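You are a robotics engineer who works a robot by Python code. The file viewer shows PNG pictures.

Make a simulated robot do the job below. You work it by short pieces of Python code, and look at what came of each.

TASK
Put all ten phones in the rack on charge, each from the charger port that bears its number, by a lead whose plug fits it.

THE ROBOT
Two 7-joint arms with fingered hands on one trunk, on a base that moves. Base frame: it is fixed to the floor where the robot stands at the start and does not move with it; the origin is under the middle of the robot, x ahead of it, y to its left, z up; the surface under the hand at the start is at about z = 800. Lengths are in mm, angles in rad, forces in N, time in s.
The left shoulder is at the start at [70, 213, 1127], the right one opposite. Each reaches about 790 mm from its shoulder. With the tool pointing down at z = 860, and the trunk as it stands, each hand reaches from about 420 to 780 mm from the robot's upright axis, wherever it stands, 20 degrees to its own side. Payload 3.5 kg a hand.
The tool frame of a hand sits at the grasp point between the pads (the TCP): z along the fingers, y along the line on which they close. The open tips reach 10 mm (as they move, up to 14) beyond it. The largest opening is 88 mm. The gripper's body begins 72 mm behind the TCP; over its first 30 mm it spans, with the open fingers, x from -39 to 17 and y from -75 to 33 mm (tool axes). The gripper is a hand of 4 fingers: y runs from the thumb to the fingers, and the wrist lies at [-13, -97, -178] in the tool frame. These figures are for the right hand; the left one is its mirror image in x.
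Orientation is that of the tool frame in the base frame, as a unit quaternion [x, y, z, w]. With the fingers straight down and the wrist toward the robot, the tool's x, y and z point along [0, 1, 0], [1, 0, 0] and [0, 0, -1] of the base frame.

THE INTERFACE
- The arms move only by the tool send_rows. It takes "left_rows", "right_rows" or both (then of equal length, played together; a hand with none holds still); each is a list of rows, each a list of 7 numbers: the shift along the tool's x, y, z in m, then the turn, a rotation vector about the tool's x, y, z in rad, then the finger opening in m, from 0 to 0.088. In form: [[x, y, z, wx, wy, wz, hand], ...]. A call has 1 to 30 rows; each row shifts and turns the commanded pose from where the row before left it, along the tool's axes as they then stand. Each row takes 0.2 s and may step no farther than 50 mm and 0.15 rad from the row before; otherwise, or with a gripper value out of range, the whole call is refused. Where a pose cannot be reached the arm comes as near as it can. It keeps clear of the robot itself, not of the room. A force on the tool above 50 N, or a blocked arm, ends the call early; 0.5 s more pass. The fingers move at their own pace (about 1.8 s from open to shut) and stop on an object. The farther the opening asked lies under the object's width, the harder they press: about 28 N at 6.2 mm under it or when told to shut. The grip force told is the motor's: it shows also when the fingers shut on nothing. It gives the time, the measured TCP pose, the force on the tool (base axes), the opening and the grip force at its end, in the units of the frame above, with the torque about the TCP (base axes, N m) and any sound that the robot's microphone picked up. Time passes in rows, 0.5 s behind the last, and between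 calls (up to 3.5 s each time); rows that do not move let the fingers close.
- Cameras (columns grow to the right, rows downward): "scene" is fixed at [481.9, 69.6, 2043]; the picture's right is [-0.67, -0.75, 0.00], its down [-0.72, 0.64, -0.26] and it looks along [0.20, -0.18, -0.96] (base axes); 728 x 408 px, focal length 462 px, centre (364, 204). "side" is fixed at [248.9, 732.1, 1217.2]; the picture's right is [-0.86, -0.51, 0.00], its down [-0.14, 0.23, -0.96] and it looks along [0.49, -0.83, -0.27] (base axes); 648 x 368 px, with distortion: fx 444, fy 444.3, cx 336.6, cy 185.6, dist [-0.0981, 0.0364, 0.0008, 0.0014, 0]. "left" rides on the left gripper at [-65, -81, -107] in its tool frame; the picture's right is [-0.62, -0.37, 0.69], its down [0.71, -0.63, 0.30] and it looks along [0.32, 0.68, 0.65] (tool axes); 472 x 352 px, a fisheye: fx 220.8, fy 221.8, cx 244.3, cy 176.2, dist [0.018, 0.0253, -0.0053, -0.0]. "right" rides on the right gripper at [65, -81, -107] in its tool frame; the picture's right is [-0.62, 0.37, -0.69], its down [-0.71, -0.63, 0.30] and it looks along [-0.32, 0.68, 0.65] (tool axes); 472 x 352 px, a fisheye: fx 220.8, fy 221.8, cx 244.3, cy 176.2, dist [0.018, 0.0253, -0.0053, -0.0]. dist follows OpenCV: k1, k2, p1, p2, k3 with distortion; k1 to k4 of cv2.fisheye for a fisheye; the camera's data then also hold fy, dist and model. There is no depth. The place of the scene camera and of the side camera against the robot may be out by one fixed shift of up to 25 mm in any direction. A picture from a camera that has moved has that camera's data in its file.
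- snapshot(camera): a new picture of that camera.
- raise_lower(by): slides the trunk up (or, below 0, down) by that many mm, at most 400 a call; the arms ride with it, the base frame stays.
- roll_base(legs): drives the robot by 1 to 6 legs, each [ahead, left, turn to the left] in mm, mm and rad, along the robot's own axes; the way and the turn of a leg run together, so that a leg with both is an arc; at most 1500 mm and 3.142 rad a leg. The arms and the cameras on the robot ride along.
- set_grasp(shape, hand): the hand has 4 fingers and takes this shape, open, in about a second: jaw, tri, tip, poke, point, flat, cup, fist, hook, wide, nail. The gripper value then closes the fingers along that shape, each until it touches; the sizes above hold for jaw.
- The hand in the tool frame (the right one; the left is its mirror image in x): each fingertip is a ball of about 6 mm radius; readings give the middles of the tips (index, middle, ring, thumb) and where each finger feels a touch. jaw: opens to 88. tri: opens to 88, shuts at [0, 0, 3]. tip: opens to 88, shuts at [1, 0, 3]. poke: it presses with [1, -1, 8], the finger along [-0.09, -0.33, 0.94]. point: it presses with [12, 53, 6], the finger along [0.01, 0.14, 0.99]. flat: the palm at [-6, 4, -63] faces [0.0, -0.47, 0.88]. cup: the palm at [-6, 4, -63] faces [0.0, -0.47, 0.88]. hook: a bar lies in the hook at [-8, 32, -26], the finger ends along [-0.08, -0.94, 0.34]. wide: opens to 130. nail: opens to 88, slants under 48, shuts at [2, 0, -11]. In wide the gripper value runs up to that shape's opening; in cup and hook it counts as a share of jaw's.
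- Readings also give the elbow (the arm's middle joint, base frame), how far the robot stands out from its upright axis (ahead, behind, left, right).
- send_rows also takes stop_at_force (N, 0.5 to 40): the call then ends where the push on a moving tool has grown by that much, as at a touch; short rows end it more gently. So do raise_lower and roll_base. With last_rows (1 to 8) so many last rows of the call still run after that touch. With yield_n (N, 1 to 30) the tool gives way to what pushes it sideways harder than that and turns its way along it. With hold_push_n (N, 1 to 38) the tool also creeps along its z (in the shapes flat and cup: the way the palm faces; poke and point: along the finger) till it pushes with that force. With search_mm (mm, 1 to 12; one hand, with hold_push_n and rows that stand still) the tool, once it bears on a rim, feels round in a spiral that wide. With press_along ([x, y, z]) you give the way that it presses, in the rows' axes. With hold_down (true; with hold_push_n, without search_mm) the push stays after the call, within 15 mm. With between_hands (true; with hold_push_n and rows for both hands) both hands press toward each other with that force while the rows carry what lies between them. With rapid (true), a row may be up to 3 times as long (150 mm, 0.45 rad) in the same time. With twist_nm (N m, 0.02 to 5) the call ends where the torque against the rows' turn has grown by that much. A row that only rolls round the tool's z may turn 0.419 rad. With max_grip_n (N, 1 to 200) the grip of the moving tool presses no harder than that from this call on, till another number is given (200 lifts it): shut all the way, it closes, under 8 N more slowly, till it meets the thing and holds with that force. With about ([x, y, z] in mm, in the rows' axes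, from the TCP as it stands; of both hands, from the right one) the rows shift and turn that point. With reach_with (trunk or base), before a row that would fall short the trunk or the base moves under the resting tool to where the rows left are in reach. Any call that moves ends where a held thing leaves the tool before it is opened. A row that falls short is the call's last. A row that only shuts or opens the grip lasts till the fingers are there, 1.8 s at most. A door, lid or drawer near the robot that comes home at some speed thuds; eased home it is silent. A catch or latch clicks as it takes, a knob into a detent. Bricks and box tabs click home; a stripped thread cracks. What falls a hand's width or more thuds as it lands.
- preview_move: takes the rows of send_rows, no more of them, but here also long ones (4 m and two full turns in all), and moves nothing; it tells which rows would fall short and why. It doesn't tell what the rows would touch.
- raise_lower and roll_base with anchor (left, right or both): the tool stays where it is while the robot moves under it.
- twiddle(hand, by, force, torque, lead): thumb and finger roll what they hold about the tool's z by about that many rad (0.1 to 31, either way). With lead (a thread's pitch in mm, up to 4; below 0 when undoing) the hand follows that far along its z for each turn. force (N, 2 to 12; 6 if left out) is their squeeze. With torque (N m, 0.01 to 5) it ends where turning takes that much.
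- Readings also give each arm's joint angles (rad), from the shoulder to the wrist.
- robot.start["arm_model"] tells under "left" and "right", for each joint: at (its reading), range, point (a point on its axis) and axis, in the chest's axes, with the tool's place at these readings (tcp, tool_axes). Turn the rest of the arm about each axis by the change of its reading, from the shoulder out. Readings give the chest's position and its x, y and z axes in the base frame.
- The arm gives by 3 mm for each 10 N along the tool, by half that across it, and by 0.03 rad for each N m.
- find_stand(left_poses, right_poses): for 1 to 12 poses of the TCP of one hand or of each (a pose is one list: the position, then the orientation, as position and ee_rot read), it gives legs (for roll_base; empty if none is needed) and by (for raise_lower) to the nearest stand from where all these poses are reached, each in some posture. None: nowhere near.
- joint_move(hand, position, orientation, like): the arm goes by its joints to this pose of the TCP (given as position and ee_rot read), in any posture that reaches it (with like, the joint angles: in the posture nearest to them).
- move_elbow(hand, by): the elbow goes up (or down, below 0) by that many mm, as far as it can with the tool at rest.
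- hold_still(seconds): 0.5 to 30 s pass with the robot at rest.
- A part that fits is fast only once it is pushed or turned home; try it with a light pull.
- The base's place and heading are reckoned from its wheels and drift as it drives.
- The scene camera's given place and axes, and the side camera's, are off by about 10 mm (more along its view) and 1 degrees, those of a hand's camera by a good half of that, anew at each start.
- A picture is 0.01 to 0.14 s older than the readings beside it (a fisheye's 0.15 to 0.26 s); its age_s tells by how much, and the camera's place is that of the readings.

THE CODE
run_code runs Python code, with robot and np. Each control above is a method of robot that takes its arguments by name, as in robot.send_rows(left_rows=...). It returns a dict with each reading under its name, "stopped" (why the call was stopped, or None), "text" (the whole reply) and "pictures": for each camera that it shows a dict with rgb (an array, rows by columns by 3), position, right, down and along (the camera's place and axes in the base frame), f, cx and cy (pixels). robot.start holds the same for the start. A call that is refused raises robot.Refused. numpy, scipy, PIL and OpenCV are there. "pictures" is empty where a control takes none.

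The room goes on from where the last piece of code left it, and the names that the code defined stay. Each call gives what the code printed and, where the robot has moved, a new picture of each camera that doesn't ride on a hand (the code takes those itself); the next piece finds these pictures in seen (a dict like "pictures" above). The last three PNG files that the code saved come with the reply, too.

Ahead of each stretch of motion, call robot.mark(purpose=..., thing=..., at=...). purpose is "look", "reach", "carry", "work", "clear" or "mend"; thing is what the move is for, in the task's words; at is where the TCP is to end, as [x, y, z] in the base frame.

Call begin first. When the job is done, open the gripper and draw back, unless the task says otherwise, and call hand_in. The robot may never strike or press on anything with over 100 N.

Request:
begin()

```text
The code runs in /workdir/runs/start0.
t: 0.0
left_position: [459.9, 214.5, 1017.4]
left_ee_rot: [0.707, 0.707, -0.001, 0.0]
left_contact_force: [0.5, 0.0, 0.2]
left_wrist_torque: [0.01, 0.03, -0.01]
left_width: 87.7
left_grip_force: 0.0
left_shape: jaw
left_fingertips: [[-5.4, 48.8, 1.9], [9.1, 50.1, 3.4], [22.9, 50.3, 0.4], [-0.1, -50.6, 1.1]]
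left_joint angles: [2.943, 0.04, -0.035, 2.279, 0.0, -0.016, -0.052]
left_elbow: [158.3, 225.5, 1407.5]
right_position: [473.3, -249.1, 996.9]
right_ee_rot: [0.707, 0.707, 0.0, 0.0]
right_contact_force: [0.3, 0.3, 0.4]
right_wrist_torque: [0.0, -0.01, 0.03]
right_width: 87.8
right_grip_force: 0.2
right_shape: jaw
right_fingertips: [[4.9, 48.4, 2.0], [-8.6, 50.5, 3.3], [-23.5, 50.4, 0.1], [-0.4, -49.3, 2.0]]
right_joint angles: [2.859, 0.353, 0.068, 2.229, 0.264, 0.037, -0.237]
right_elbow: [173.8, -311.4, 1383.6]
trunk travel left (down, up): [-690.0, 150.0]
robot x, y, heading: [2.1, -0.6, -0.002]
stands out: [537.0, 265.0, 272.0, 377.0]
chest position: [2.0, -0.8, 1126.6]
chest axes: [[1.0, 0.0, -0.0024], [0.0, 1.0, 0.0003], [0.0024, -0.0003, 1.0]]
at 0 s; pictures: scene, side
```

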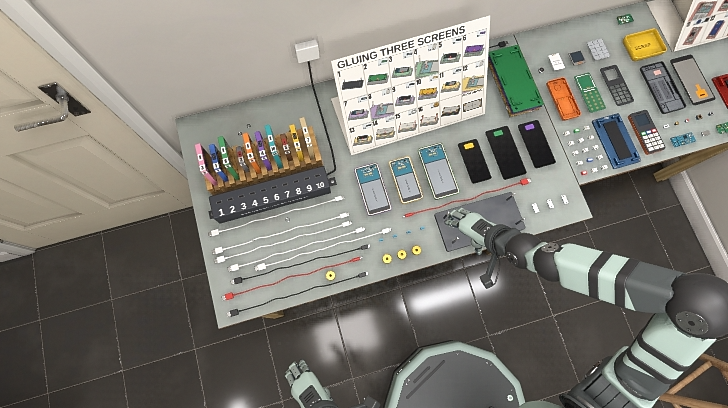

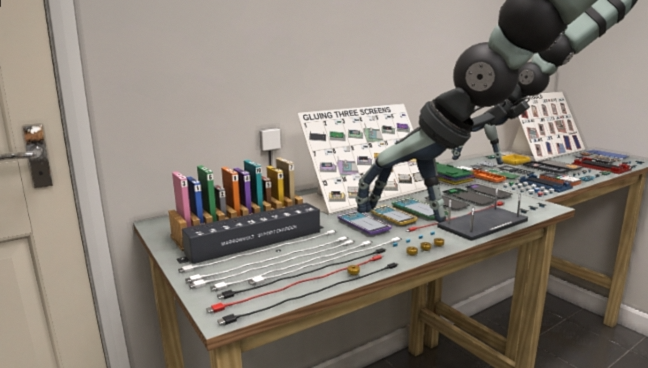

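```python
from PIL import Image
import cv2, json
print(robot.start.keys())
for k,v in robot.start['pictures'].items():
    print(k,{a:(b if a!='rgb' else b.shape) for a,b in v.items()})
def crop(img,box,s,name):
    im=Image.fromarray(np.asarray(img).astype(np.uint8)).crop(box)
    im=im.resize((im.width*s,im.height*s),Image.LANCZOS); im.save(name)
P=robot.start['pictures']
crop(P['scene']['rgb'],(175,100,415,335),5,'a.png')
crop(P['side']['rgb'],(150,140,420,340),5,'b.png')
print(robot.start['arm_model'])
print([a for a in dir(robot) if not a.startswith('_')])
```

```text
dict_keys(['stopped', 'text', 't', 'left_position', 'left_ee_rot', 'left_contact_force', 'left_wrist_torque', 'left_width', 'left_grip_force', 'left_shape', 'left_fingertips', 'left_joint angles', 'left_elbow', 'right_position', 'right_ee_rot', 'right_contact_force', 'right_wrist_torque', 'right_width', 'right_grip_force', 'right_shape', 'right_fingertips', 'right_joint angles', 'right_elbow', 'trunk travel left (down, up)', 'robot x, y, heading', 'stands out', 'chest position', 'chest axes', 'pictures', 'arm_model'])
scene {'position': array([ 481.9,   69.6, 2043. ]), 'right': array([-0.665 , -0.7468,  0.    ]), 'down': array([-0.7204,  0.6415, -0.2636]), 'along': array([ 0.1969, -0.1753, -0.9646]), 'f': 461.5, 'cx': 364.0, 'cy': 204.0, 'age_s': 0.083, 'rgb': (408, 728, 3)}
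right {'position': array([ 392.4, -182.9, 1103.6]), 'right': array([ 0.3676, -0.6202,  0.693 ]), 'down': array([-0.6318, -0.7134, -0.3033]), 'along': array([ 0.6825, -0.3263, -0.654 ]), 'f': 220.8, 'cx': 244.3, 'cy': 176.2, 'fy': 221.8, 'dist': array([ 0.018 ,  0.0253, -0.0053, -0.    ]), 'model': 'fisheye', 'age_s': 0.21, 'rgb': (352, 472, 3)}
left {'position': array([ 378.2,  150.1, 1124.2]), 'right': array([-0.3687, -0.6198, -0.6927]), 'down': array([-0.6304,  0.7144, -0.3036]), 'along': array([ 0.6831,  0.3247, -0.6542]), 'f': 220.8, 'cx': 244.3, 'cy': 176.2, 'fy': 221.8, 'dist': array([ 0.018 ,  0.0253, -0.0053, -0.    ]), 'model': 'fisheye', 'age_s': 0.208, 'rgb': (352, 472, 3)}
side {'position': array([ 248.9,  732.1, 1217.2]), 'right': array([-0.8595, -0.5111,  0.    ]), 'down': array([-0.1392,  0.2342, -0.9622]), 'along': array([ 0.4917, -0.827 , -0.2725]), 'f': 444.0, 'cx': 336.6, 'cy': 185.6, 'fy': 444.3, 'dist': array([-0.0981,  0.0364,  0.0008,  0.0014,  0.    ]), 'model': 'radial', 'age_s': 0.052, 'rgb': (368, 648, 3)}
{'left': {'at': [2.94245, 0.03962, -0.03438, 2.27957, 0.00035, -0.01518, -0.05253], 'range': [[-1.15192, 2.96706], [-0.40143, 2.56563], [-2.56563, 2.56563], [0.03491, 2.51327], [-1.46608, 1.46608], [-2.00713, 2.00713], [-3.00197, 3.00197]], 'point': [[67.3, 145.8, 0.3], [67.3, 213.3, 0.3], [84.6, 216.8, 87.0], [153.3, 226.0, 283.7], [312.7, 227.6, 127.1], [357.3, 227.6, 70.2], [390.6, 227.6, 26.4]], 'axis': [[0.0, -1.0, 0.0003], [-0.9807, 0.0001, 0.1954], [-0.1953, -0.04, -0.9799], [-0.0415, 0.9986, -0.0324], [0.786, 0.0527, 0.616], [0.0418, -0.9986, 0.0321], [-0.6048, 0.0003, 0.7963]], 'slides': [False, False, False, False, False, False, False], 'tcp': [454.8, 214.9, -107.2], 'tool_axes': [[0.0, 1.0, -0.0004], [1.0, 0.0, 0.0038], [0.0038, -0.0004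, -1.0]]}, 'right': {'at': [2.85972, 0.35273, 0.06772, 2.22896, 0.26407, 0.03595, -0.23667], 'range': [[-1.15192, 2.96706], [-0.40143, 2.56563], [-2.56563, 2.56563], [0.03491, 2.51327], [-1.46608, 1.46608], [-2.00713, 2.00713], [-3.00197, 3.00197]], 'point': [[67.3, -145.0, 0.4], [67.3, -212.5, 0.4], [90.2, -243.1, 80.3], [171.6, -312.5, 259.3], [328.8, -261.4, 108.9], [370.5, -260.8, 49.8], [403.8, -260.9, 6.0]], 'axis': [[0.0, -1.0, 0.0003], [0.9612, -0.0001, -0.2759], [0.2589, -0.3451, 0.9021], [0.03, 0.9364, 0.3496], [-0.7954, 0.2342, -0.5591], [-0.1869, -0.9722, -0.1413], [0.6048, -0.0005, -0.7964]], 'slides': [False, False, False, False, False, False, False], 'tcp': [468.0, -248.3, -127.7], 'tool_axes': [[0.0002, 1.0, -0.0005], [1.0, -0.0002, 0.0038], [0.0038, -0.0005, -1.0]]}}
['Refused', 'start']
at 0 s; pictures: a.png, b.png
```

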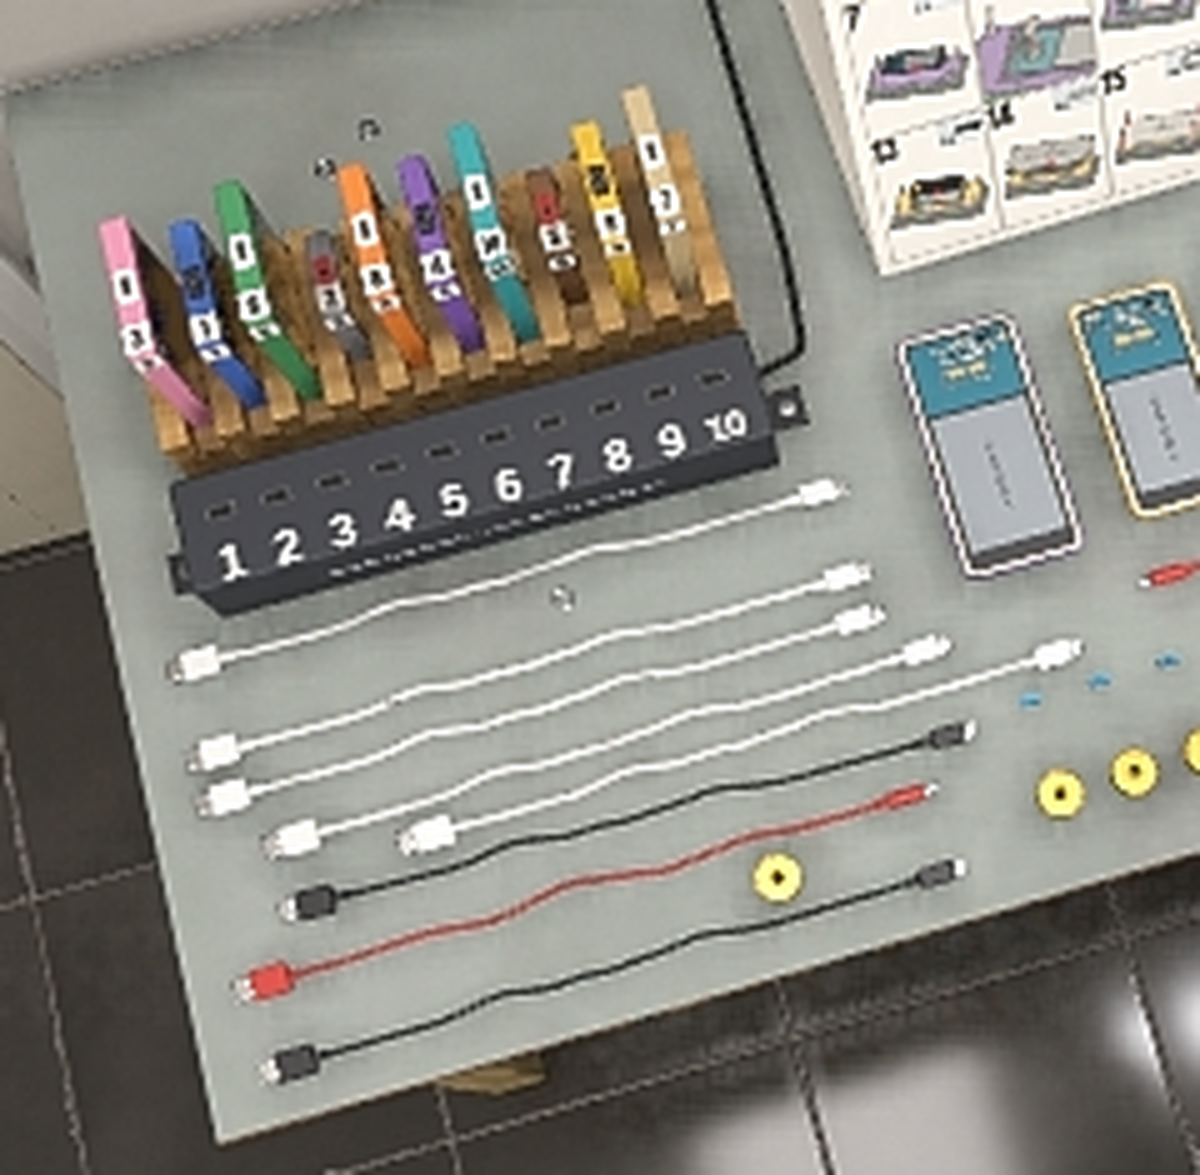

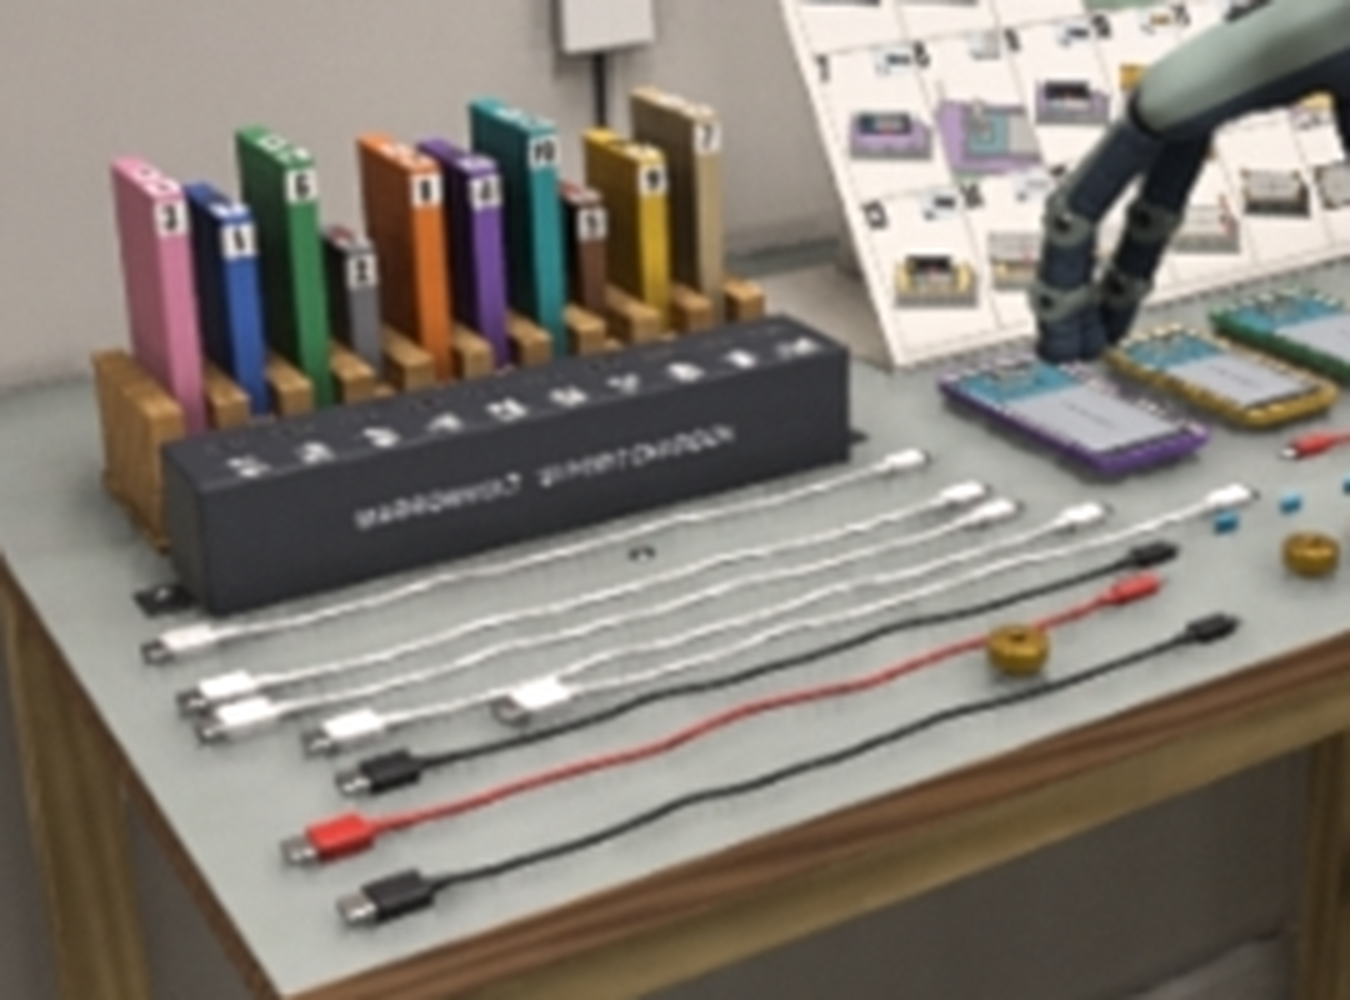

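```python
crop(P['scene']['rgb'],(380,0,728,300),4,'a.png')
crop(P['left']['rgb'],(0,0,472,352),3,'b.png')
crop(P['right']['rgb'],(0,0,472,352),3,'c.png')
```

```text
at 0 s; pictures: a.png, b.png, c.png
```

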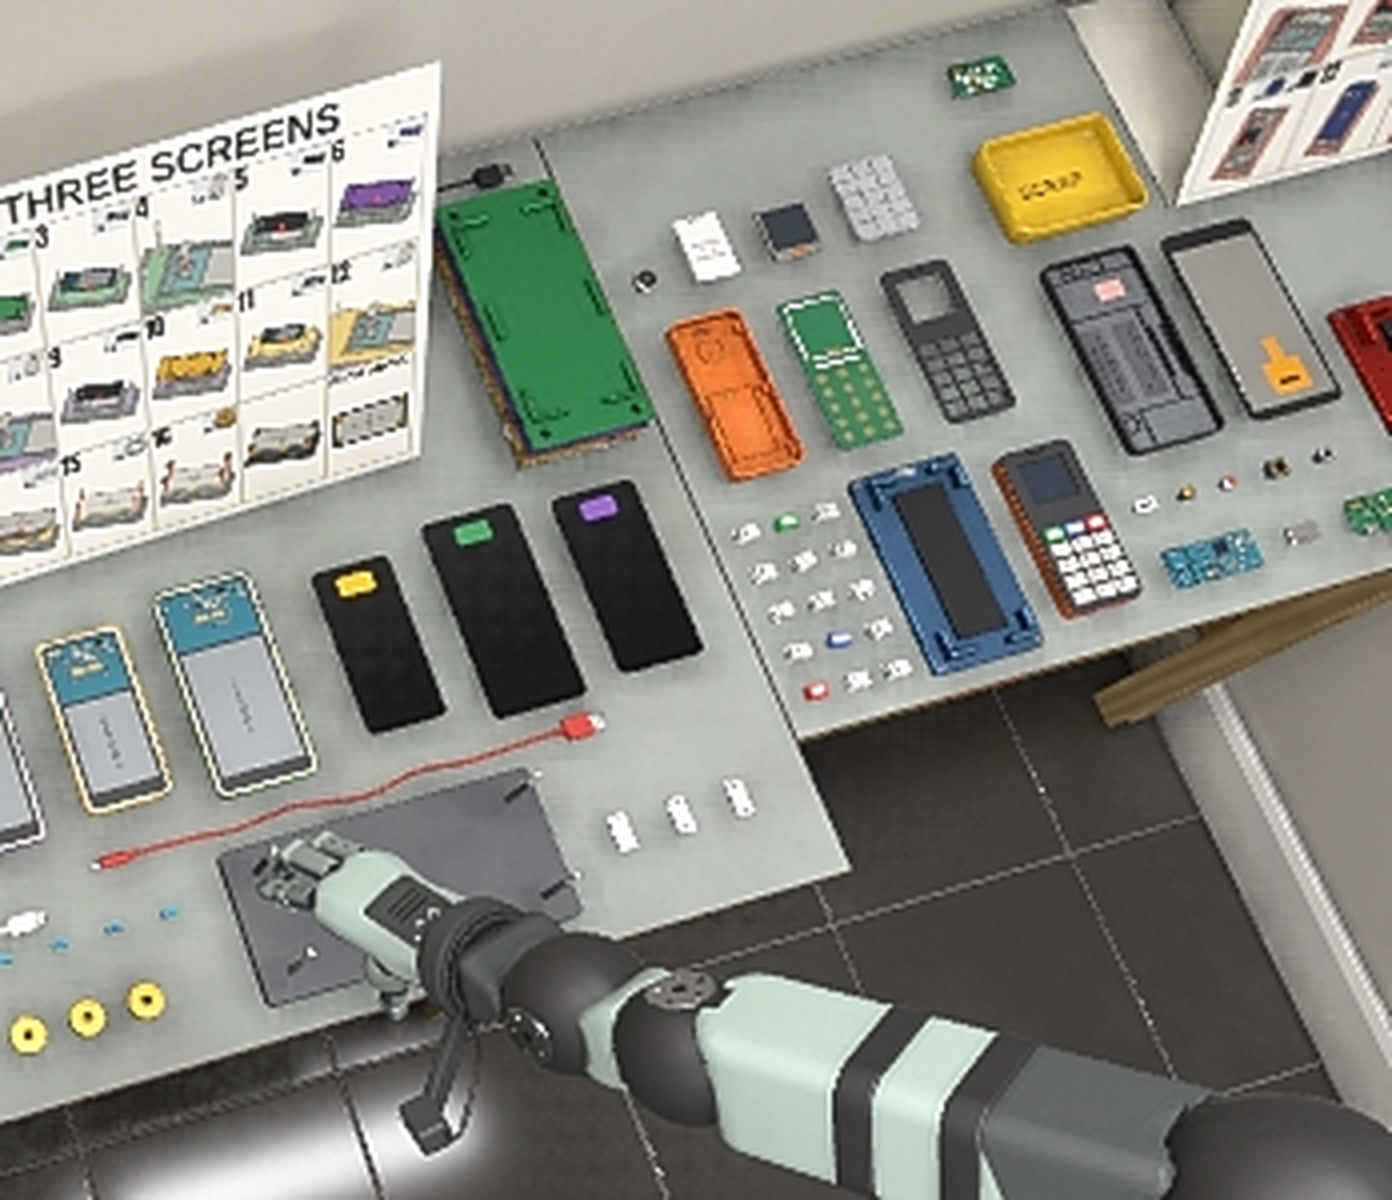

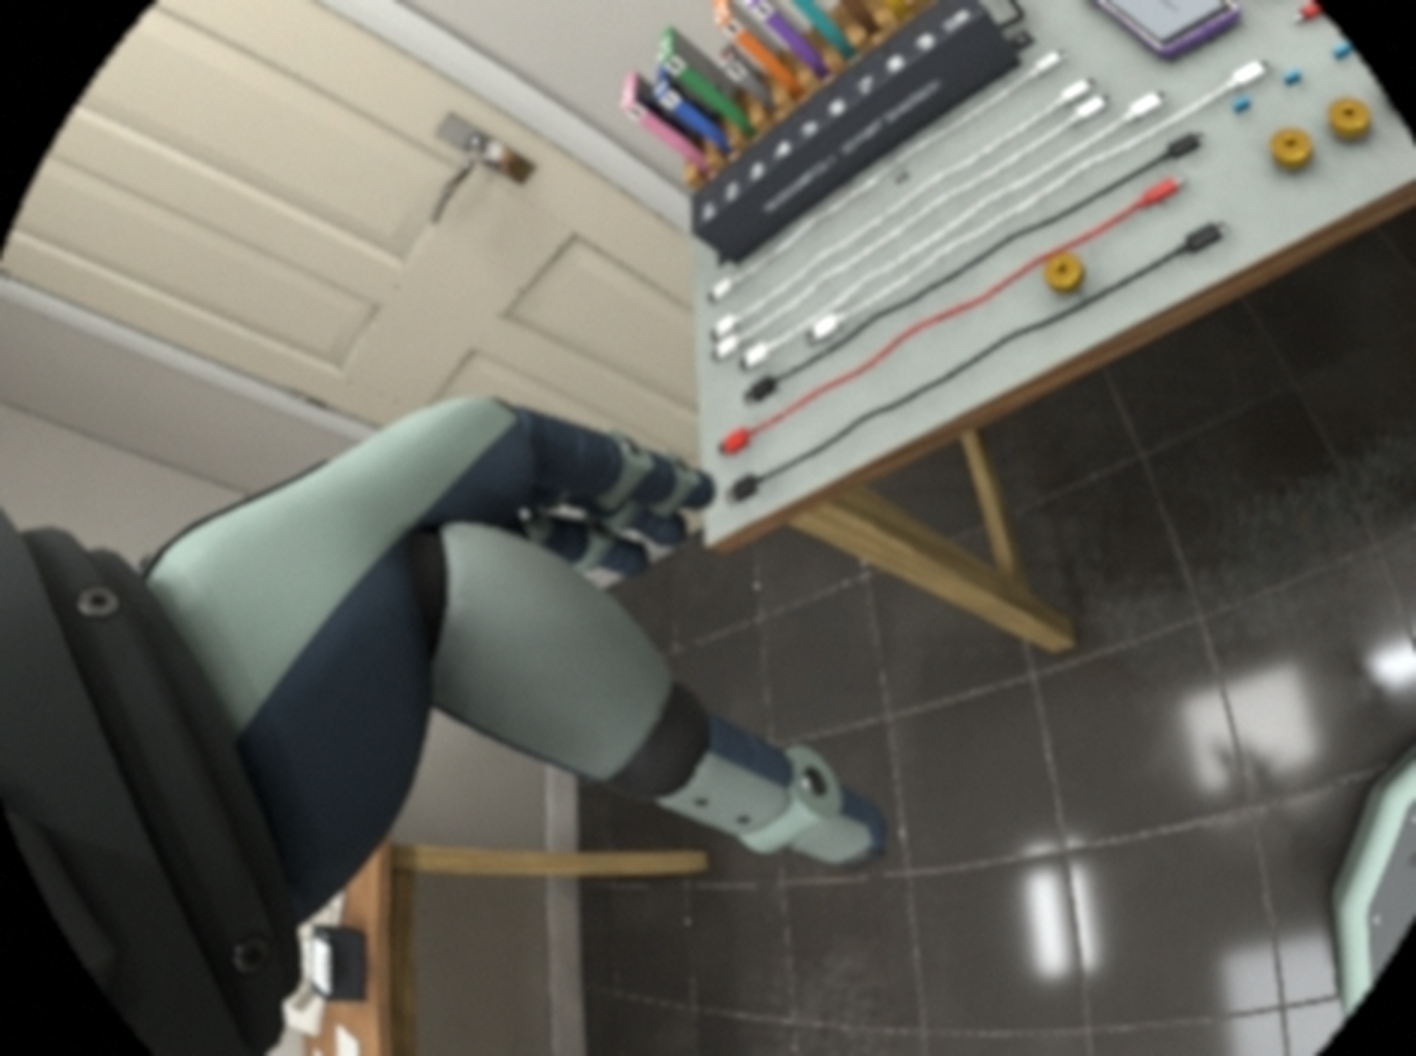

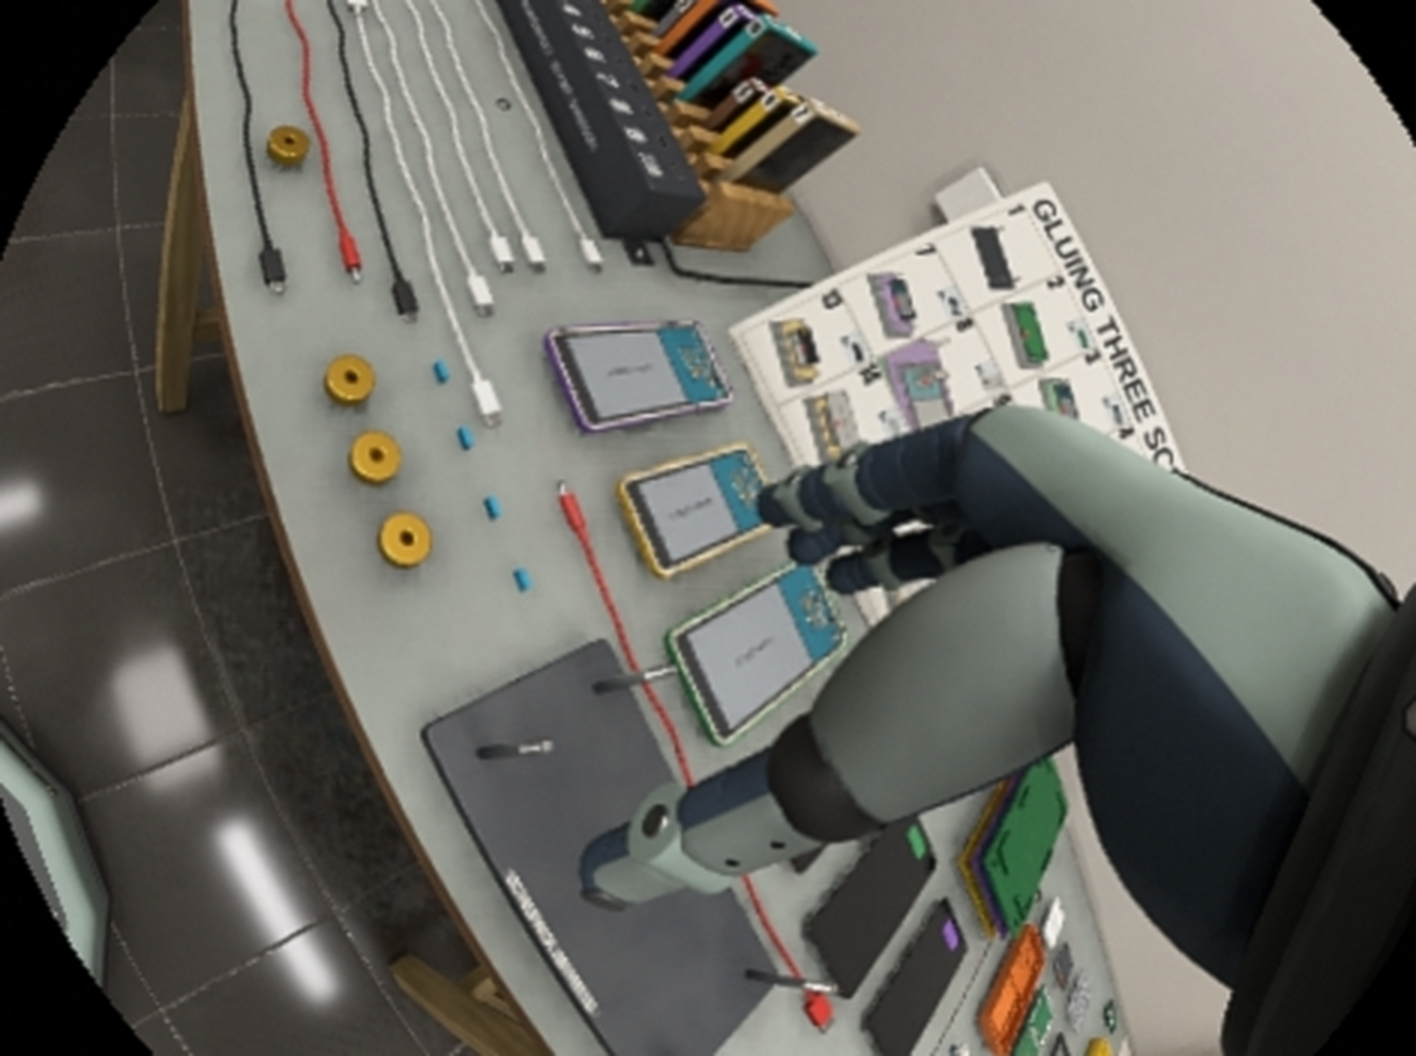

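```python
import time
from scipy.spatial.transform import Rotation as Rot
from scipy.optimize import least_squares
np.set_printoptions(precision=2,suppress=True,linewidth=160)
def camR(c): return np.array([c['right'],c['down'],c['along']],float).T
def proj(c,X):
    X=np.atleast_2d(np.asarray(X,float)); p=(X-c['position'])@camR(c)
    f=c['f']; fy=c.get('fy',f); m=c.get('model')
    if m=='fisheye':
        r=np.hypot(p[:,0],p[:,1]); th=np.arctan2(r,p[:,2]); k=c['dist']
        td=th*(1+k[0]*th**2+k[1]*th**4+k[2]*th**6+k[3]*th**8); s=td/np.maximum(r,1e-9)
        x=p[:,0]*s;y=p[:,1]*s
    else:
        x=p[:,0]/p[:,2];y=p[:,1]/p[:,2]
        if m=='radial':
            k1,k2,p1,p2,k3=c['dist'];r2=x*x+y*y;d=1+k1*r2+k2*r2**2+k3*r2**3
            x,y=x*d+2*p1*x*y+p2*(r2+2*x*x), y*d+p1*(r2+2*y*y)+2*p2*x*y
    return np.c_[c['cx']+f*x,c['cy']+fy*y]
def ray(c,uv):
    uv=np.atleast_2d(np.asarray(uv,float)); f=c['f']; fy=c.get('fy',f); m=c.get('model')
    x=(uv[:,0]-c['cx'])/f;y=(uv[:,1]-c['cy'])/fy
    if m=='fisheye':
        td=np.hypot(x,y);th=td.copy();k=c['dist']
        for _ in range(20): th=th-(th*(1+k[0]*th**2+k[1]*th**4+k[2]*th**6)-td)/(1+3*k[0]*th**2+5*k[1]*th**4+7*k[2]*th**6)
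        s=np.sin(th)/np.maximum(td,1e-9); d=np.c_[x*s,y*s,np.cos(th)]
    else:
        if m=='radial':
            q=cv2.undistortPoints(uv.reshape(-1,1,2),np.array([[f,0,c['cx']],[0,fy,c['cy']],[0,0,1.]]),np.array(c['dist'])).reshape(-1,2);x,y=q.T
        d=np.c_[x,y,np.ones_like(x)]
    d=d@camR(c).T
    return d/np.linalg.norm(d,axis=1)[:,None]
def onz(c,uv,z):
    d=ray(c,uv); t=(z-c['position'][2])/d[:,2]; return c['position']+d*t[:,None]
def tri(obs):
    A=np.zeros((3,3));b=np.zeros(3)
    for c,uv in obs:
        d=ray(c,uv)[0];M=np.eye(3)-np.outer(d,d);A+=M;b+=M@c['position']
    X=np.linalg.solve(A,b)
    return X,[np.round(proj(c,X)[0]-uv,1) for c,uv in obs]
S=P['scene']
def sa(x,y): return (175+x/5,100+y/5)
for n,uv,z in [('corner FL',sa(218,1140),800),('corner BL',sa(5,92),800),('corner FR',(380+850/4,870/4),800),('corner BR',(380+540/4,140/4),800),('port1',sa(220,510),850),('port10',sa(712,378),850),('blackA hidden',(380+490/4,176/4),804)]:
    print(n,onz(S,uv,z))
r=robot.snapshot(camera='scene'); print(r.keys()); print(r['text'])
```

```text
corner FL [[737.42 348.53 800.  ]]
corner BL [[1298.28   83.09  800.  ]]
corner FR [[ 285.75 -603.21  800.  ]]
corner BR [[ 830.03 -867.68  800.  ]]
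port1 [[988.29 139.63 850.  ]]
port10 [[ 869.82 -105.72  850.  ]]
blackA hidden [[ 832.49 -812.71  804.  ]]
dict_keys(['stopped', 'text', 'taken', 'pictures'])
taken
at 0 s; pictures: none, as the robot has not moved
```

```python
def snap(cam,n=4):
    cs=[robot.snapshot(camera=cam)['pictures'][cam] for _ in range(n)]
    c=dict(cs[-1]); c['rgb']=np.mean([x['rgb'].astype(np.float32) for x in cs],0); return c
t0=time.time()
C0={k:snap(k,10) for k in ['scene','side','left','right']}
print(time.time()-t0)
from PIL import ImageDraw
def zoom(c,box,s,name=None,pts=None,grid=0,gamma=1.0,lines=None):
    img=c['rgb'] if isinstance(c,dict) else c
    x0,y0,x1,y1=box
    a=np.clip(img,0,255).astype(np.float32)
    if gamma!=1: a=255*(a/255)**gamma
    M=np.array([[s,0,(-x0+0.5)*s-0.5],[0,s,(-y0+0.5)*s-0.5]],float)
    o=cv2.warpAffine(a,M,(int((x1-x0)*s),int((y1-y0)*s)),flags=cv2.INTER_CUBIC)
    im=Image.fromarray(np.clip(o,0,255).astype(np.uint8)); d=ImageDraw.Draw(im)
    f=lambda u,v:((u-x0+0.5)*s-0.5,(v-y0+0.5)*s-0.5)
    if grid:
        for u in range(int(np.ceil(x0/grid)*grid),int(x1),grid):
            x=f(u,0)[0]; d.line([(x,0),(x,8)],fill=(255,255,0)); d.text((x+2,8),str(u),fill=(255,255,0))
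        for v in range(int(np.ceil(y0/grid)*grid),int(y1),grid):
            y=f(0,v)[1]; d.line([(0,y),(8,y)],fill=(255,255,0)); d.text((10,y-4),str(v),fill=(255,255,0))
    if pts is not None:
        for u,v in pts:
            x,y=f(u,v); d.line([(x-4,y),(x+4,y)],fill=(255,0,255)); d.line([(x,y-4),(x,y+4)],fill=(255,0,255))
    if lines is not None:
        for L in lines:
            col=(0,255,255)
            if isinstance(L,tuple): L,col=L
            d.line([f(u,v) for u,v in L],fill=col)
    if name: im.save(name)
    return im
zoom(C0['scene'],(185,110,345,230),8,'a.png',grid=10,gamma=0.8)
zoom(C0['side'],(160,150,330,270),8,'b.png',grid=10,gamma=0.8)
zoom(C0['right'],(70,0,300,190),6,'c.png',grid=10,gamma=0.8)
```

```text
13.444478750228882
at 0 s; pictures: a.png, b.png, c.png
```

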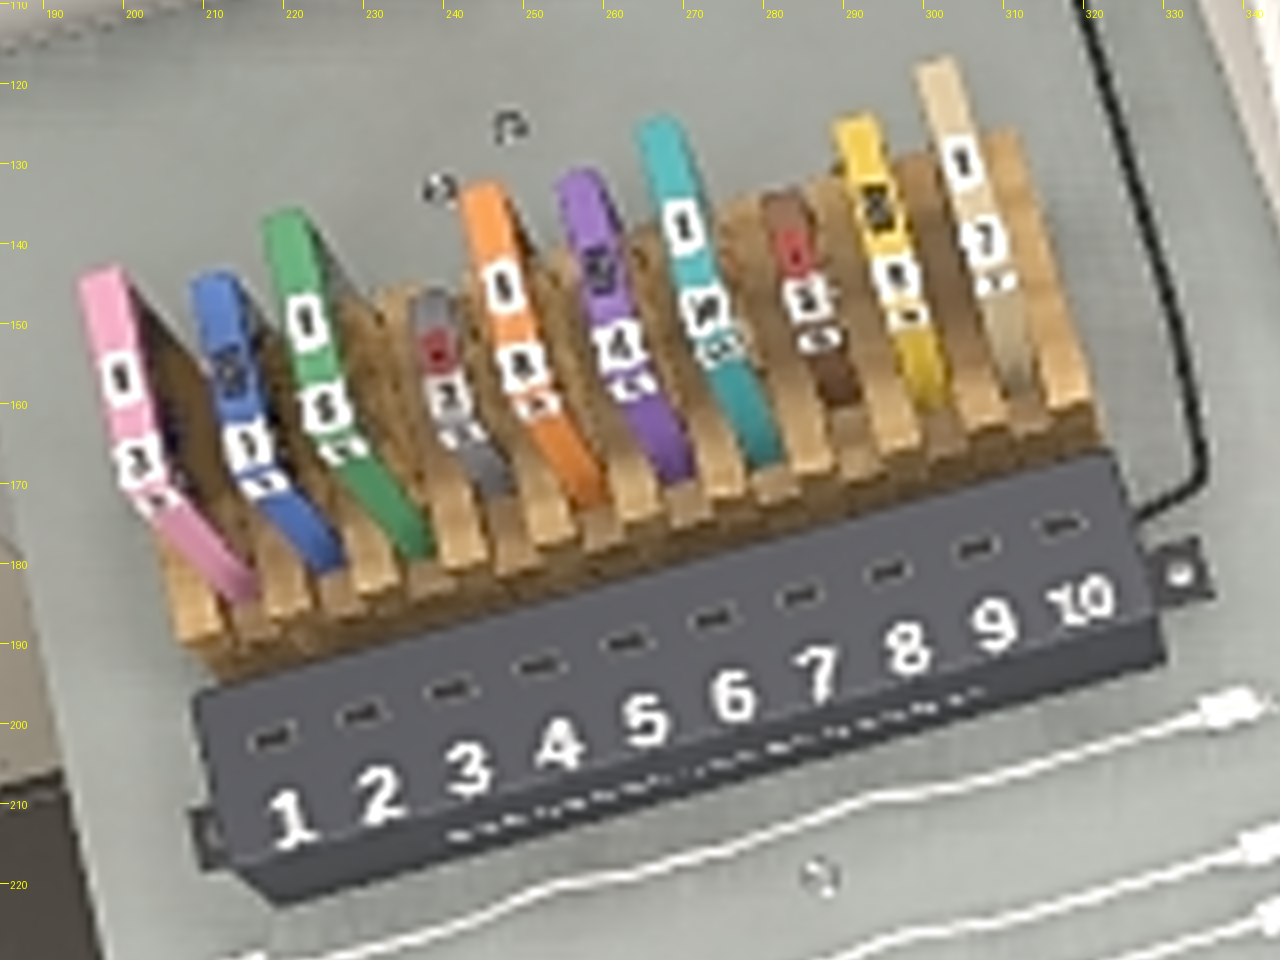

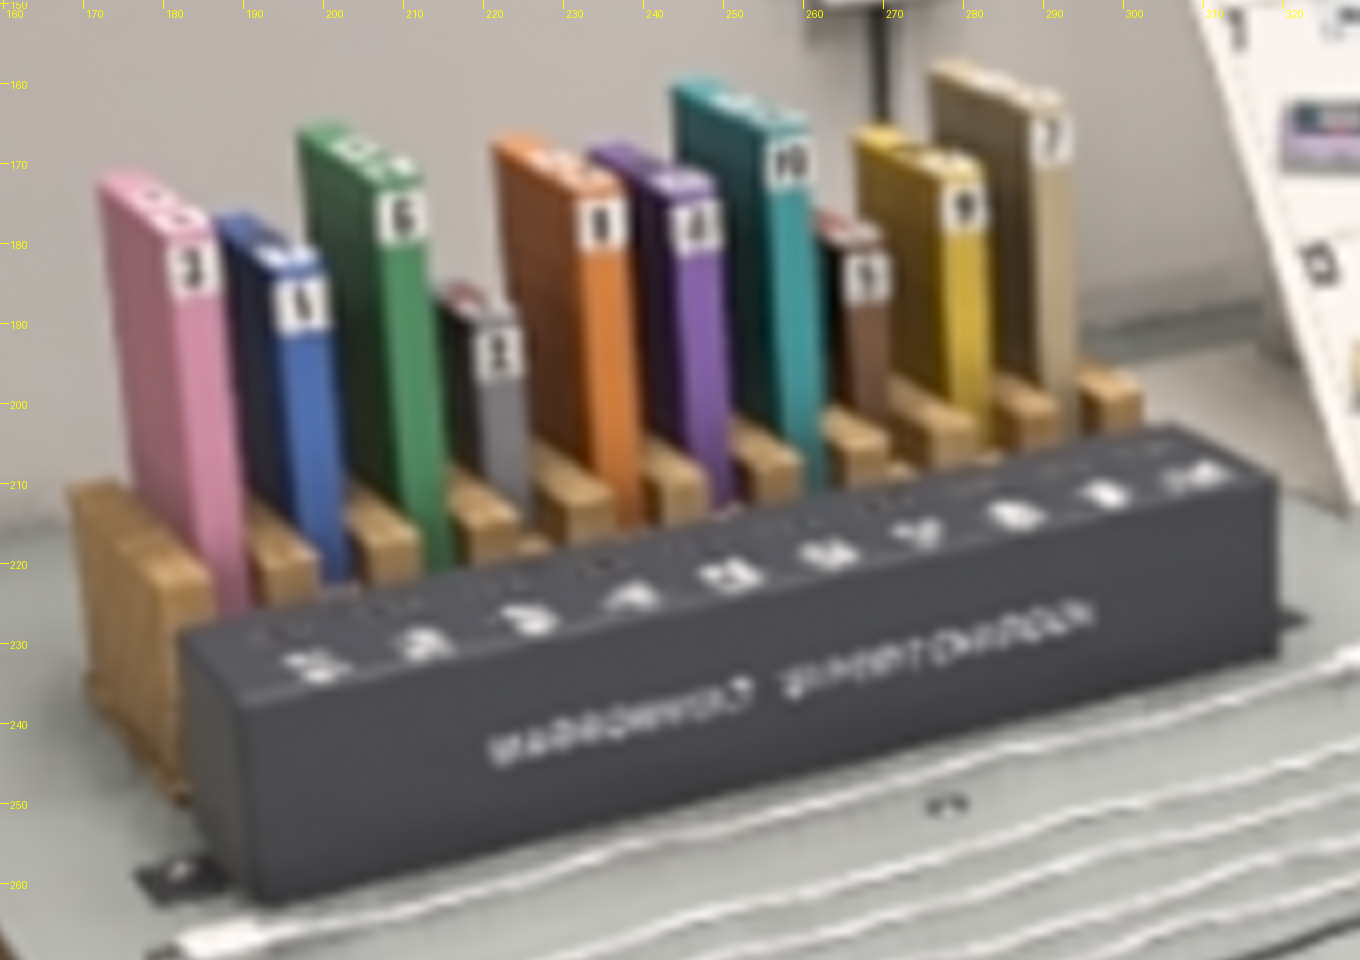

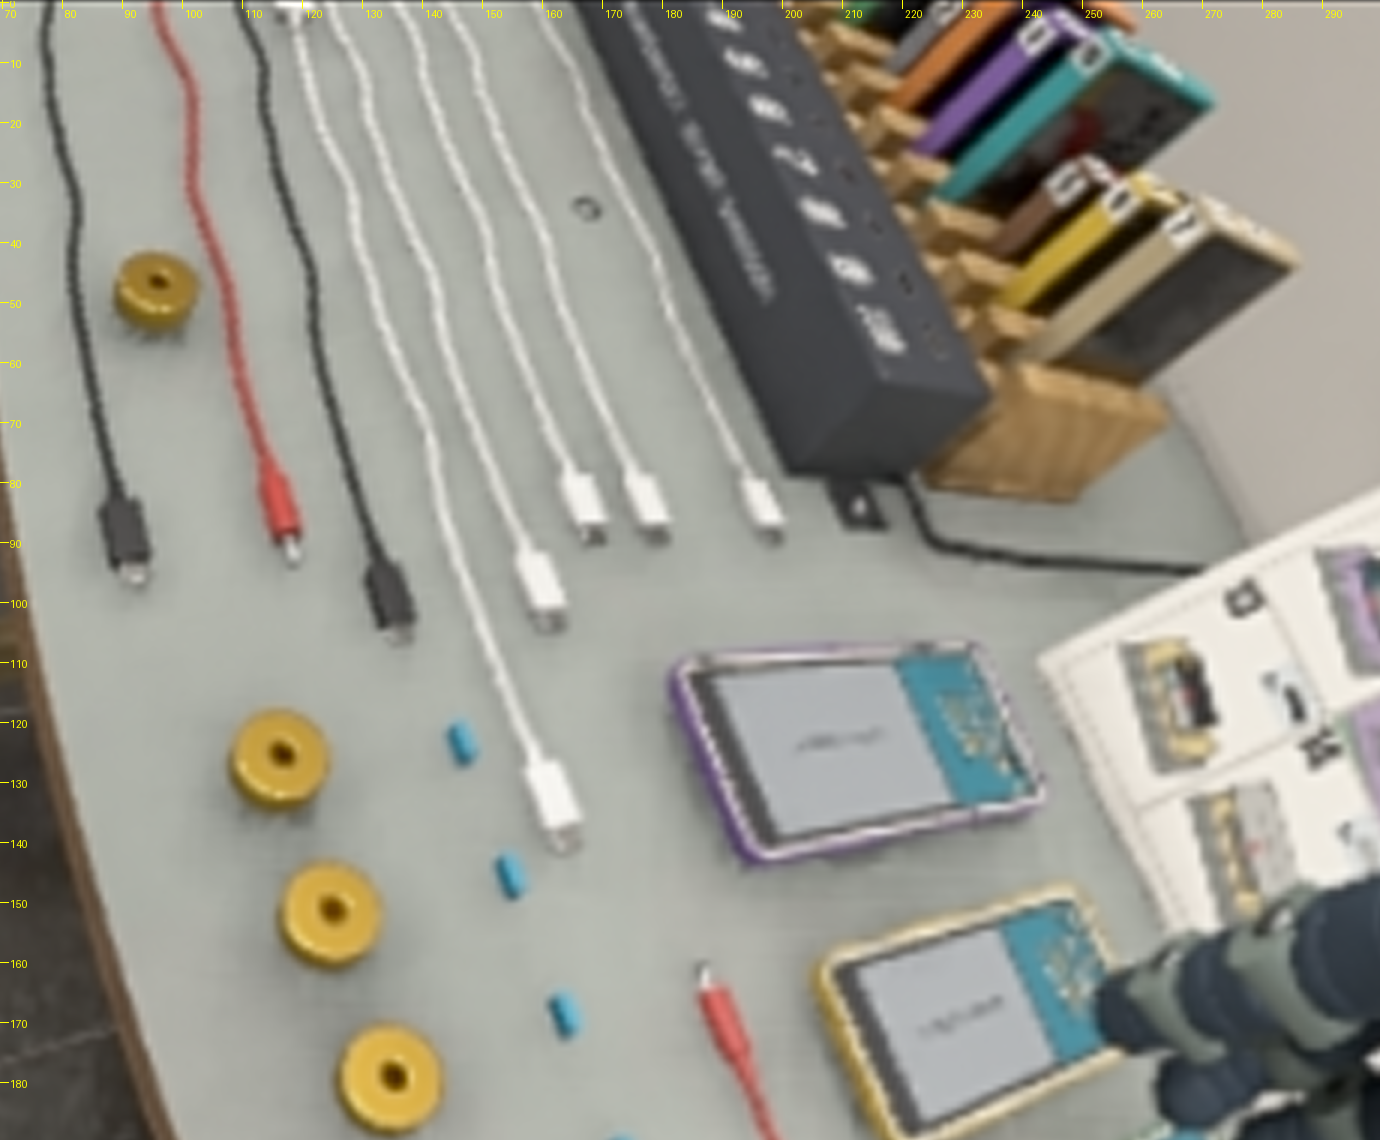

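```python
def Z(box,s): return lambda x,y: np.array([box[0]+(x+0.5)/s-0.5,box[1]+(y+0.5)/s-0.5])
zs=Z((185,110),8); zd=Z((160,150),8); zr=Z((70,0),6)
zl=Z((0,0),3); za=Z((175,100),5); zb=Z((150,140),5); zr3=Z((0,0),3); zs4=Z((380,0),4)
sk_s=[(121,378),(229,372),(306,322),(436,354),(503,289),(600,270),(683,226),(795,256),(876,206),(962,161)]
sk_d=[(155,198),(258,238),(358,147),(464,296),(555,158),(652,165),(738,102),(830,222),(908,150),(988,82)]
obs={}
for i in range(10): obs['sk%d'%i]={'scene':zs(*sk_s[i]),'side':zd(*sk_d[i])}
obs['cBL']={'scene':zs(193,692),'side':zd(180,630)}
obs['cFL']={'scene':zs(230,862),'side':zd(243,703)}
obs['cBR']={'scene':zs(1113,450),'side':zd(1172,426),'right':zr(992,398)}
obs['cFR']={'scene':zs(1155,612),'side':zd(1280,476),'right':zr(878,390)}
obs['cFLb']={'scene':zs(278,907),'side':zd(262,906),'left':zl(722,263)}
obs['cFRb']={'scene':zs(1166,660),'side':zd(1280,658),'right':zr(785,472),'left':zl(1020,62)}
obs['nut0']={'scene':za(777,877),'side':zb(1017,635),'right':zr(158,282),'left':zl(1062,269)}
obs['nut1']={'scene':za(1060,793),'side':zb(1311,543),'right':zr(282,753),'left':zl(1291,144)}
obs['nut2']={'scene':za(1134,771),'right':zr(333,909),'left':zl(1349,113)}
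obs['ring']={'scene':zs(820,877),'side':zd(946,804),'right':zr(586,208),'left':zl(901,177)}
obs['sp0']={'scene':za(1030,701),'side':zb(1226,521),'right':zr(462,742),'left':zl(1241,104)}
obs['sp1']={'scene':za(1099,681),'side':zb(1291,503),'right':zr(511,875),'left':zl(1292,77)}
obs['tFL']={'scene':za(218,1140),'side':zb(285,998),'left':zl(712,546)}
obs['A7']={'scene':za(296,1062),'side':zb(398,893),'left':zl(743,487)}
obs['A6']={'scene':za(269,980),'side':zb(338,834),'left':zl(736,440)}
obs['A5']={'scene':za(315,902),'side':zb(390,768),'left':zl(762,388)}
obs['P7']={'scene':za(936,873),'side':zb(1210,627),'left':zl(1203,238),'right':zr(125,528)}
obs['P5']={'scene':za(948,736),'side':zb(1150,553),'left':zl(1184,146),'right':zr(389,595)}
obs['redP']={'scene':zs4(114,860),'right':zr(722,1022)}
obs['redA']={'scene':zs4(578,727),'right':zr3(819,1010)}
cams=['scene','side','left','right']
def corr(c,d):
    c=dict(c); R=Rot.from_rotvec(d[3:]).as_matrix(); c['position']=c['position']+d[:3]
    U,_,Vt=np.linalg.svd(camR(c)); M=R@U@Vt
    c['right'],c['down'],c['along']=M.T; return c
names=list(obs)
X0=np.array([tri([(C0[k],uv) for k,uv in obs[n].items()])[0] for n in names])
def res(p):
    cs={k:corr(C0[k],p[6*i:6*i+6]) for i,k in enumerate(cams)}; X=p[24:].reshape(-1,3); r=[]
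    for j,n in enumerate(names):
        for k,uv in obs[n].items(): r+=list((proj(cs[k],X[j])[0]-uv)/0.4)
    for i,k in enumerate(cams):
        r+=list(p[6*i:6*i+3]/(15 if i<2 else 3.5))+list(p[6*i+3:6*i+6]/(0.012 if i<2 else 0.007))
    return np.array(r)
sol=least_squares(res,np.r_[np.zeros(24),X0.ravel()],loss='soft_l1',x_scale='jac')
print(sol.cost); 
for i,k in enumerate(cams): print(k,sol.x[6*i:6*i+3],np.degrees(sol.x[6*i+3:6*i+6]))
CC={k:corr(C0[k],sol.x[6*i:6*i+6]) for i,k in enumerate(cams)}
X=dict(zip(names,sol.x[24:].reshape(-1,3)))
uu=X['cFL']-X['cFR']+X['cBL']-X['cBR']+X['sk0']-X['sk9']; ang=np.arctan2(uu[1],uu[0])-np.pi/2
print('ang',ang,np.degrees(ang))
RT=Rot.from_euler('z',ang).as_matrix(); OT=np.r_[X['tFL'][:2],0]
toT=lambda p:(np.asarray(p)-OT)@RT
fromT=lambda p:np.asarray(p)@RT.T+OT
for n in names: print(n,X[n],toT(X[n]),[np.round(proj(CC[k],X[n])[0]-uv,1).tolist() for k,uv in obs[n].items()])
print('robot',toT([2,0,0]))
```

```text
29.79263827912374
scene [ 1.06 17.59 -1.66] [-1.2   0.83 -0.23]
side [  2.81   0.7  -13.96] [-0.12 -0.68 -0.28]
left [ 0.54 -0.3   3.21] [0.02 0.59 0.17]
right [-0.76 -0.36 -1.97] [ 0.46 -0.78  0.07]
ang -0.4449214352672557 -25.49212045571681
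sk0 [1042.09   90.83  970.8 ] [396.08 -82.6  970.8 ] [[0.0, 0.0], [-0.0, -0.0]]
sk1 [1030.46   64.93  954.61] [ 396.72 -110.98  954.61] [[-0.1, -0.0], [0.1, 0.0]]
sk2 [1016.39   37.66  977.22] [ 395.76 -141.65  977.22] [[0.0, 0.0], [-0.0, -0.0]]
sk3 [1005.42   11.2   927.69] [ 397.25 -170.26  927.69] [[-0.1, -0.0], [0.1, 0.0]]
sk4 [990.73 -15.27 965.71] [ 395.38 -200.47  965.71] [[0.1, 0.0], [-0.0, -0.0]]
sk5 [978.49 -42.86 959.2 ] [ 396.21 -230.64  959.2 ] [[0.2, 0.0], [-0.2, -0.0]]
sk6 [966.11 -69.33 974.69] [ 396.42 -259.87  974.69] [[0.2, 0.0], [-0.2, -0.0]]
sk7 [953.84 -95.65 932.46] [ 396.67 -288.9   932.46] [[-0.0, -0.0], [0.0, 0.0]]
sk8 [ 942.62 -122.51  951.1 ] [ 398.1  -317.98  951.1 ] [[-0.2, -0.0], [0.2, 0.0]]
sk9 [ 929.38 -148.73  969.24] [ 397.44 -347.35  969.24] [[-0.3, -0.1], [0.4, 0.0]]
cBL [991.48 139.21 867.48] [329.56 -60.71 867.48] [[0.2, 0.0], [-0.1, -0.0]]
cFL [937.88 164.99 866.23] [270.09 -60.5  866.23] [[0.1, 0.0], [-0.1, -0.0]]
cBR [ 857.02 -140.94  868.19] [ 328.76 -371.45  868.19] [[-0.4, -0.0], [0.3, -0.0], [0.0, 0.1]]
cFR [ 802.81 -116.99  865.05] [ 269.53 -373.16  865.05] [[0.8, 0.1], [-0.1, 0.9], [0.4, -0.4]]
cFLb [936.63 166.83 811.31] [268.17 -59.39 811.31] [[-0.3, 0.0], [-0.0, -0.4], [3.5, 0.3]]
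cFRb [ 802.89 -115.16  810.73] [ 268.82 -371.48  810.73] [[-0.2, 0.4], [-0.1, -0.4], [0.1, 0.5], [-0.0, 0.1]]
nut0 [628.86  34.84 820.41] [  47.18 -310.99  820.41] [[0.0, 0.0], [0.1, 0.3], [0.1, -0.2], [0.1, -0.1]]
nut1 [ 562.33 -106.63  820.39] [  48.   -467.31  820.39] [[0.1, 0.0], [-0.2, -0.0], [-0.1, 0.1], [-0.0, -0.1]]
nut2 [ 544.64 -144.18  820.56] [  48.2  -508.82  820.56] [[0.1, 0.0], [-0.0, 0.0], [-0.1, -0.0]]
ring [823.5   22.44 808.87] [ 228.2  -238.4   808.87] [[0.0, -0.0], [0.2, 0.2], [0.1, -0.1], [-0.2, -0.1]]
sp0 [ 611.39 -129.93  812.08] [ 102.32 -467.24  812.08] [[-0.1, -0.3], [-0.0, -0.0], [-0.1, -0.1], [0.2, 0.0]]
sp1 [ 594.6  -165.77  811.57] [ 102.58 -506.81  811.57] [[-0.0, -0.3], [-0.1, -0.2], [-0.1, -0.0], [0.1, 0.1]]
tFL [720.13 335.85 802.27] [  0.     0.   802.27] [[0.3, -0.1], [0.1, 0.2], [-1.0, -0.1]]
A7 [723.55 281.89 809.95] [ 26.31 -47.23 809.95] [[-0.1, 0.0], [-0.1, -0.2], [0.5, 0.2]]
A6 [765.73 266.23 810.42] [ 71.13 -43.21 810.42] [[0.1, -0.1], [0.0, 0.0], [-0.1, 0.0]]
A5 [781.81 223.86 810.76] [103.88 -74.54 810.76] [[-0.0, -0.0], [0.1, 0.1], [-0.1, -0.0]]
P7 [575.27 -29.18 810.8 ] [  26.36 -391.84  810.8 ] [[-0.1, 0.3], [-0.2, -0.3], [-0.1, -0.1], [-0.1, 0.3]]
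P5 [626.53 -83.63 810.84] [  96.05 -418.92  810.84] [[-0.2, -0.1], [0.3, 0.1], [-0.2, -0.1], [-0.1, 0.1]]
redP [ 612.19 -233.97  812.53] [ 147.81 -560.8   812.53] [[0.0, -0.0], [-0.0, -0.0]]
redA [ 463.55 -545.57  815.52] [ 147.75 -906.03  815.52] [[0.4, 0.1], [-0.0, -0.3]]
robot [-503.67 -612.23    0.  ]
at 0 s; pictures: none, as the robot has not moved
```

```python
robot.mark(purpose='reach',thing='first lead',at=[700,150,950])
r=robot.set_grasp(shape='nail',hand='left'); 
r=robot.set_grasp(shape='nail',hand='right'); print(r['text'])
C1={k:snap(k,4) for k in ['side','left','right']}
zoom(C1['side'],(330,60,540,250),6,'a.png')
zoom(C1['left'],(0,0,472,352),3,'b.png')
zoom(C1['right'],(0,0,472,352),3,'c.png')
```

```text
t: 1.8
left_position: [460.0, 214.2, 1017.3]
left_ee_rot: [0.707, 0.707, -0.001, 0.0]
left_contact_force: [-0.1, 0.5, 0.8]
left_wrist_torque: [-0.02, -0.01, 0.02]
left_width: 88.1
left_grip_force: 0.1
left_shape: nail
left_fingertips: [[0.0, 49.4, 2.5], [8.4, -2.8, -39.1], [21.2, -5.9, -45.7], [-0.1, -50.6, 1.1]]
left_joint angles: [2.941, 0.038, -0.033, 2.279, 0.0, -0.016, -0.051]
left_elbow: [159.9, 226.1, 1408.1]
right_position: [473.6, -248.7, 997.2]
right_ee_rot: [0.707, 0.707, 0.0, 0.0]
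right_contact_force: [-0.6, 0.1, -0.2]
right_wrist_torque: [-0.01, 0.0, -0.01]
right_width: 88.0
right_grip_force: 0.1
right_shape: nail
right_fingertips: [[-0.4, 48.8, 1.8], [-7.5, -2.6, -35.2], [-20.4, -5.7, -41.7], [-0.4, -49.3, 2.0]]
right_joint angles: [2.859, 0.351, 0.07, 2.227, 0.264, 0.033, -0.236]
right_elbow: [173.8, -311.4, 1383.6]
trunk travel left (down, up): [-690.0, 150.0]
robot x, y, heading: [2.1, -0.6, -0.002]
stands out: [530.0, 265.0, 271.0, 377.0]
chest position: [2.0, -0.8, 1126.6]
chest axes: [[1.0, 0.0, -0.0024], [0.0, 1.0, 0.0003], [0.0024, -0.0003, 1.0]]
at 2 s; pictures: scene, side, a.png, b.png, c.png
```

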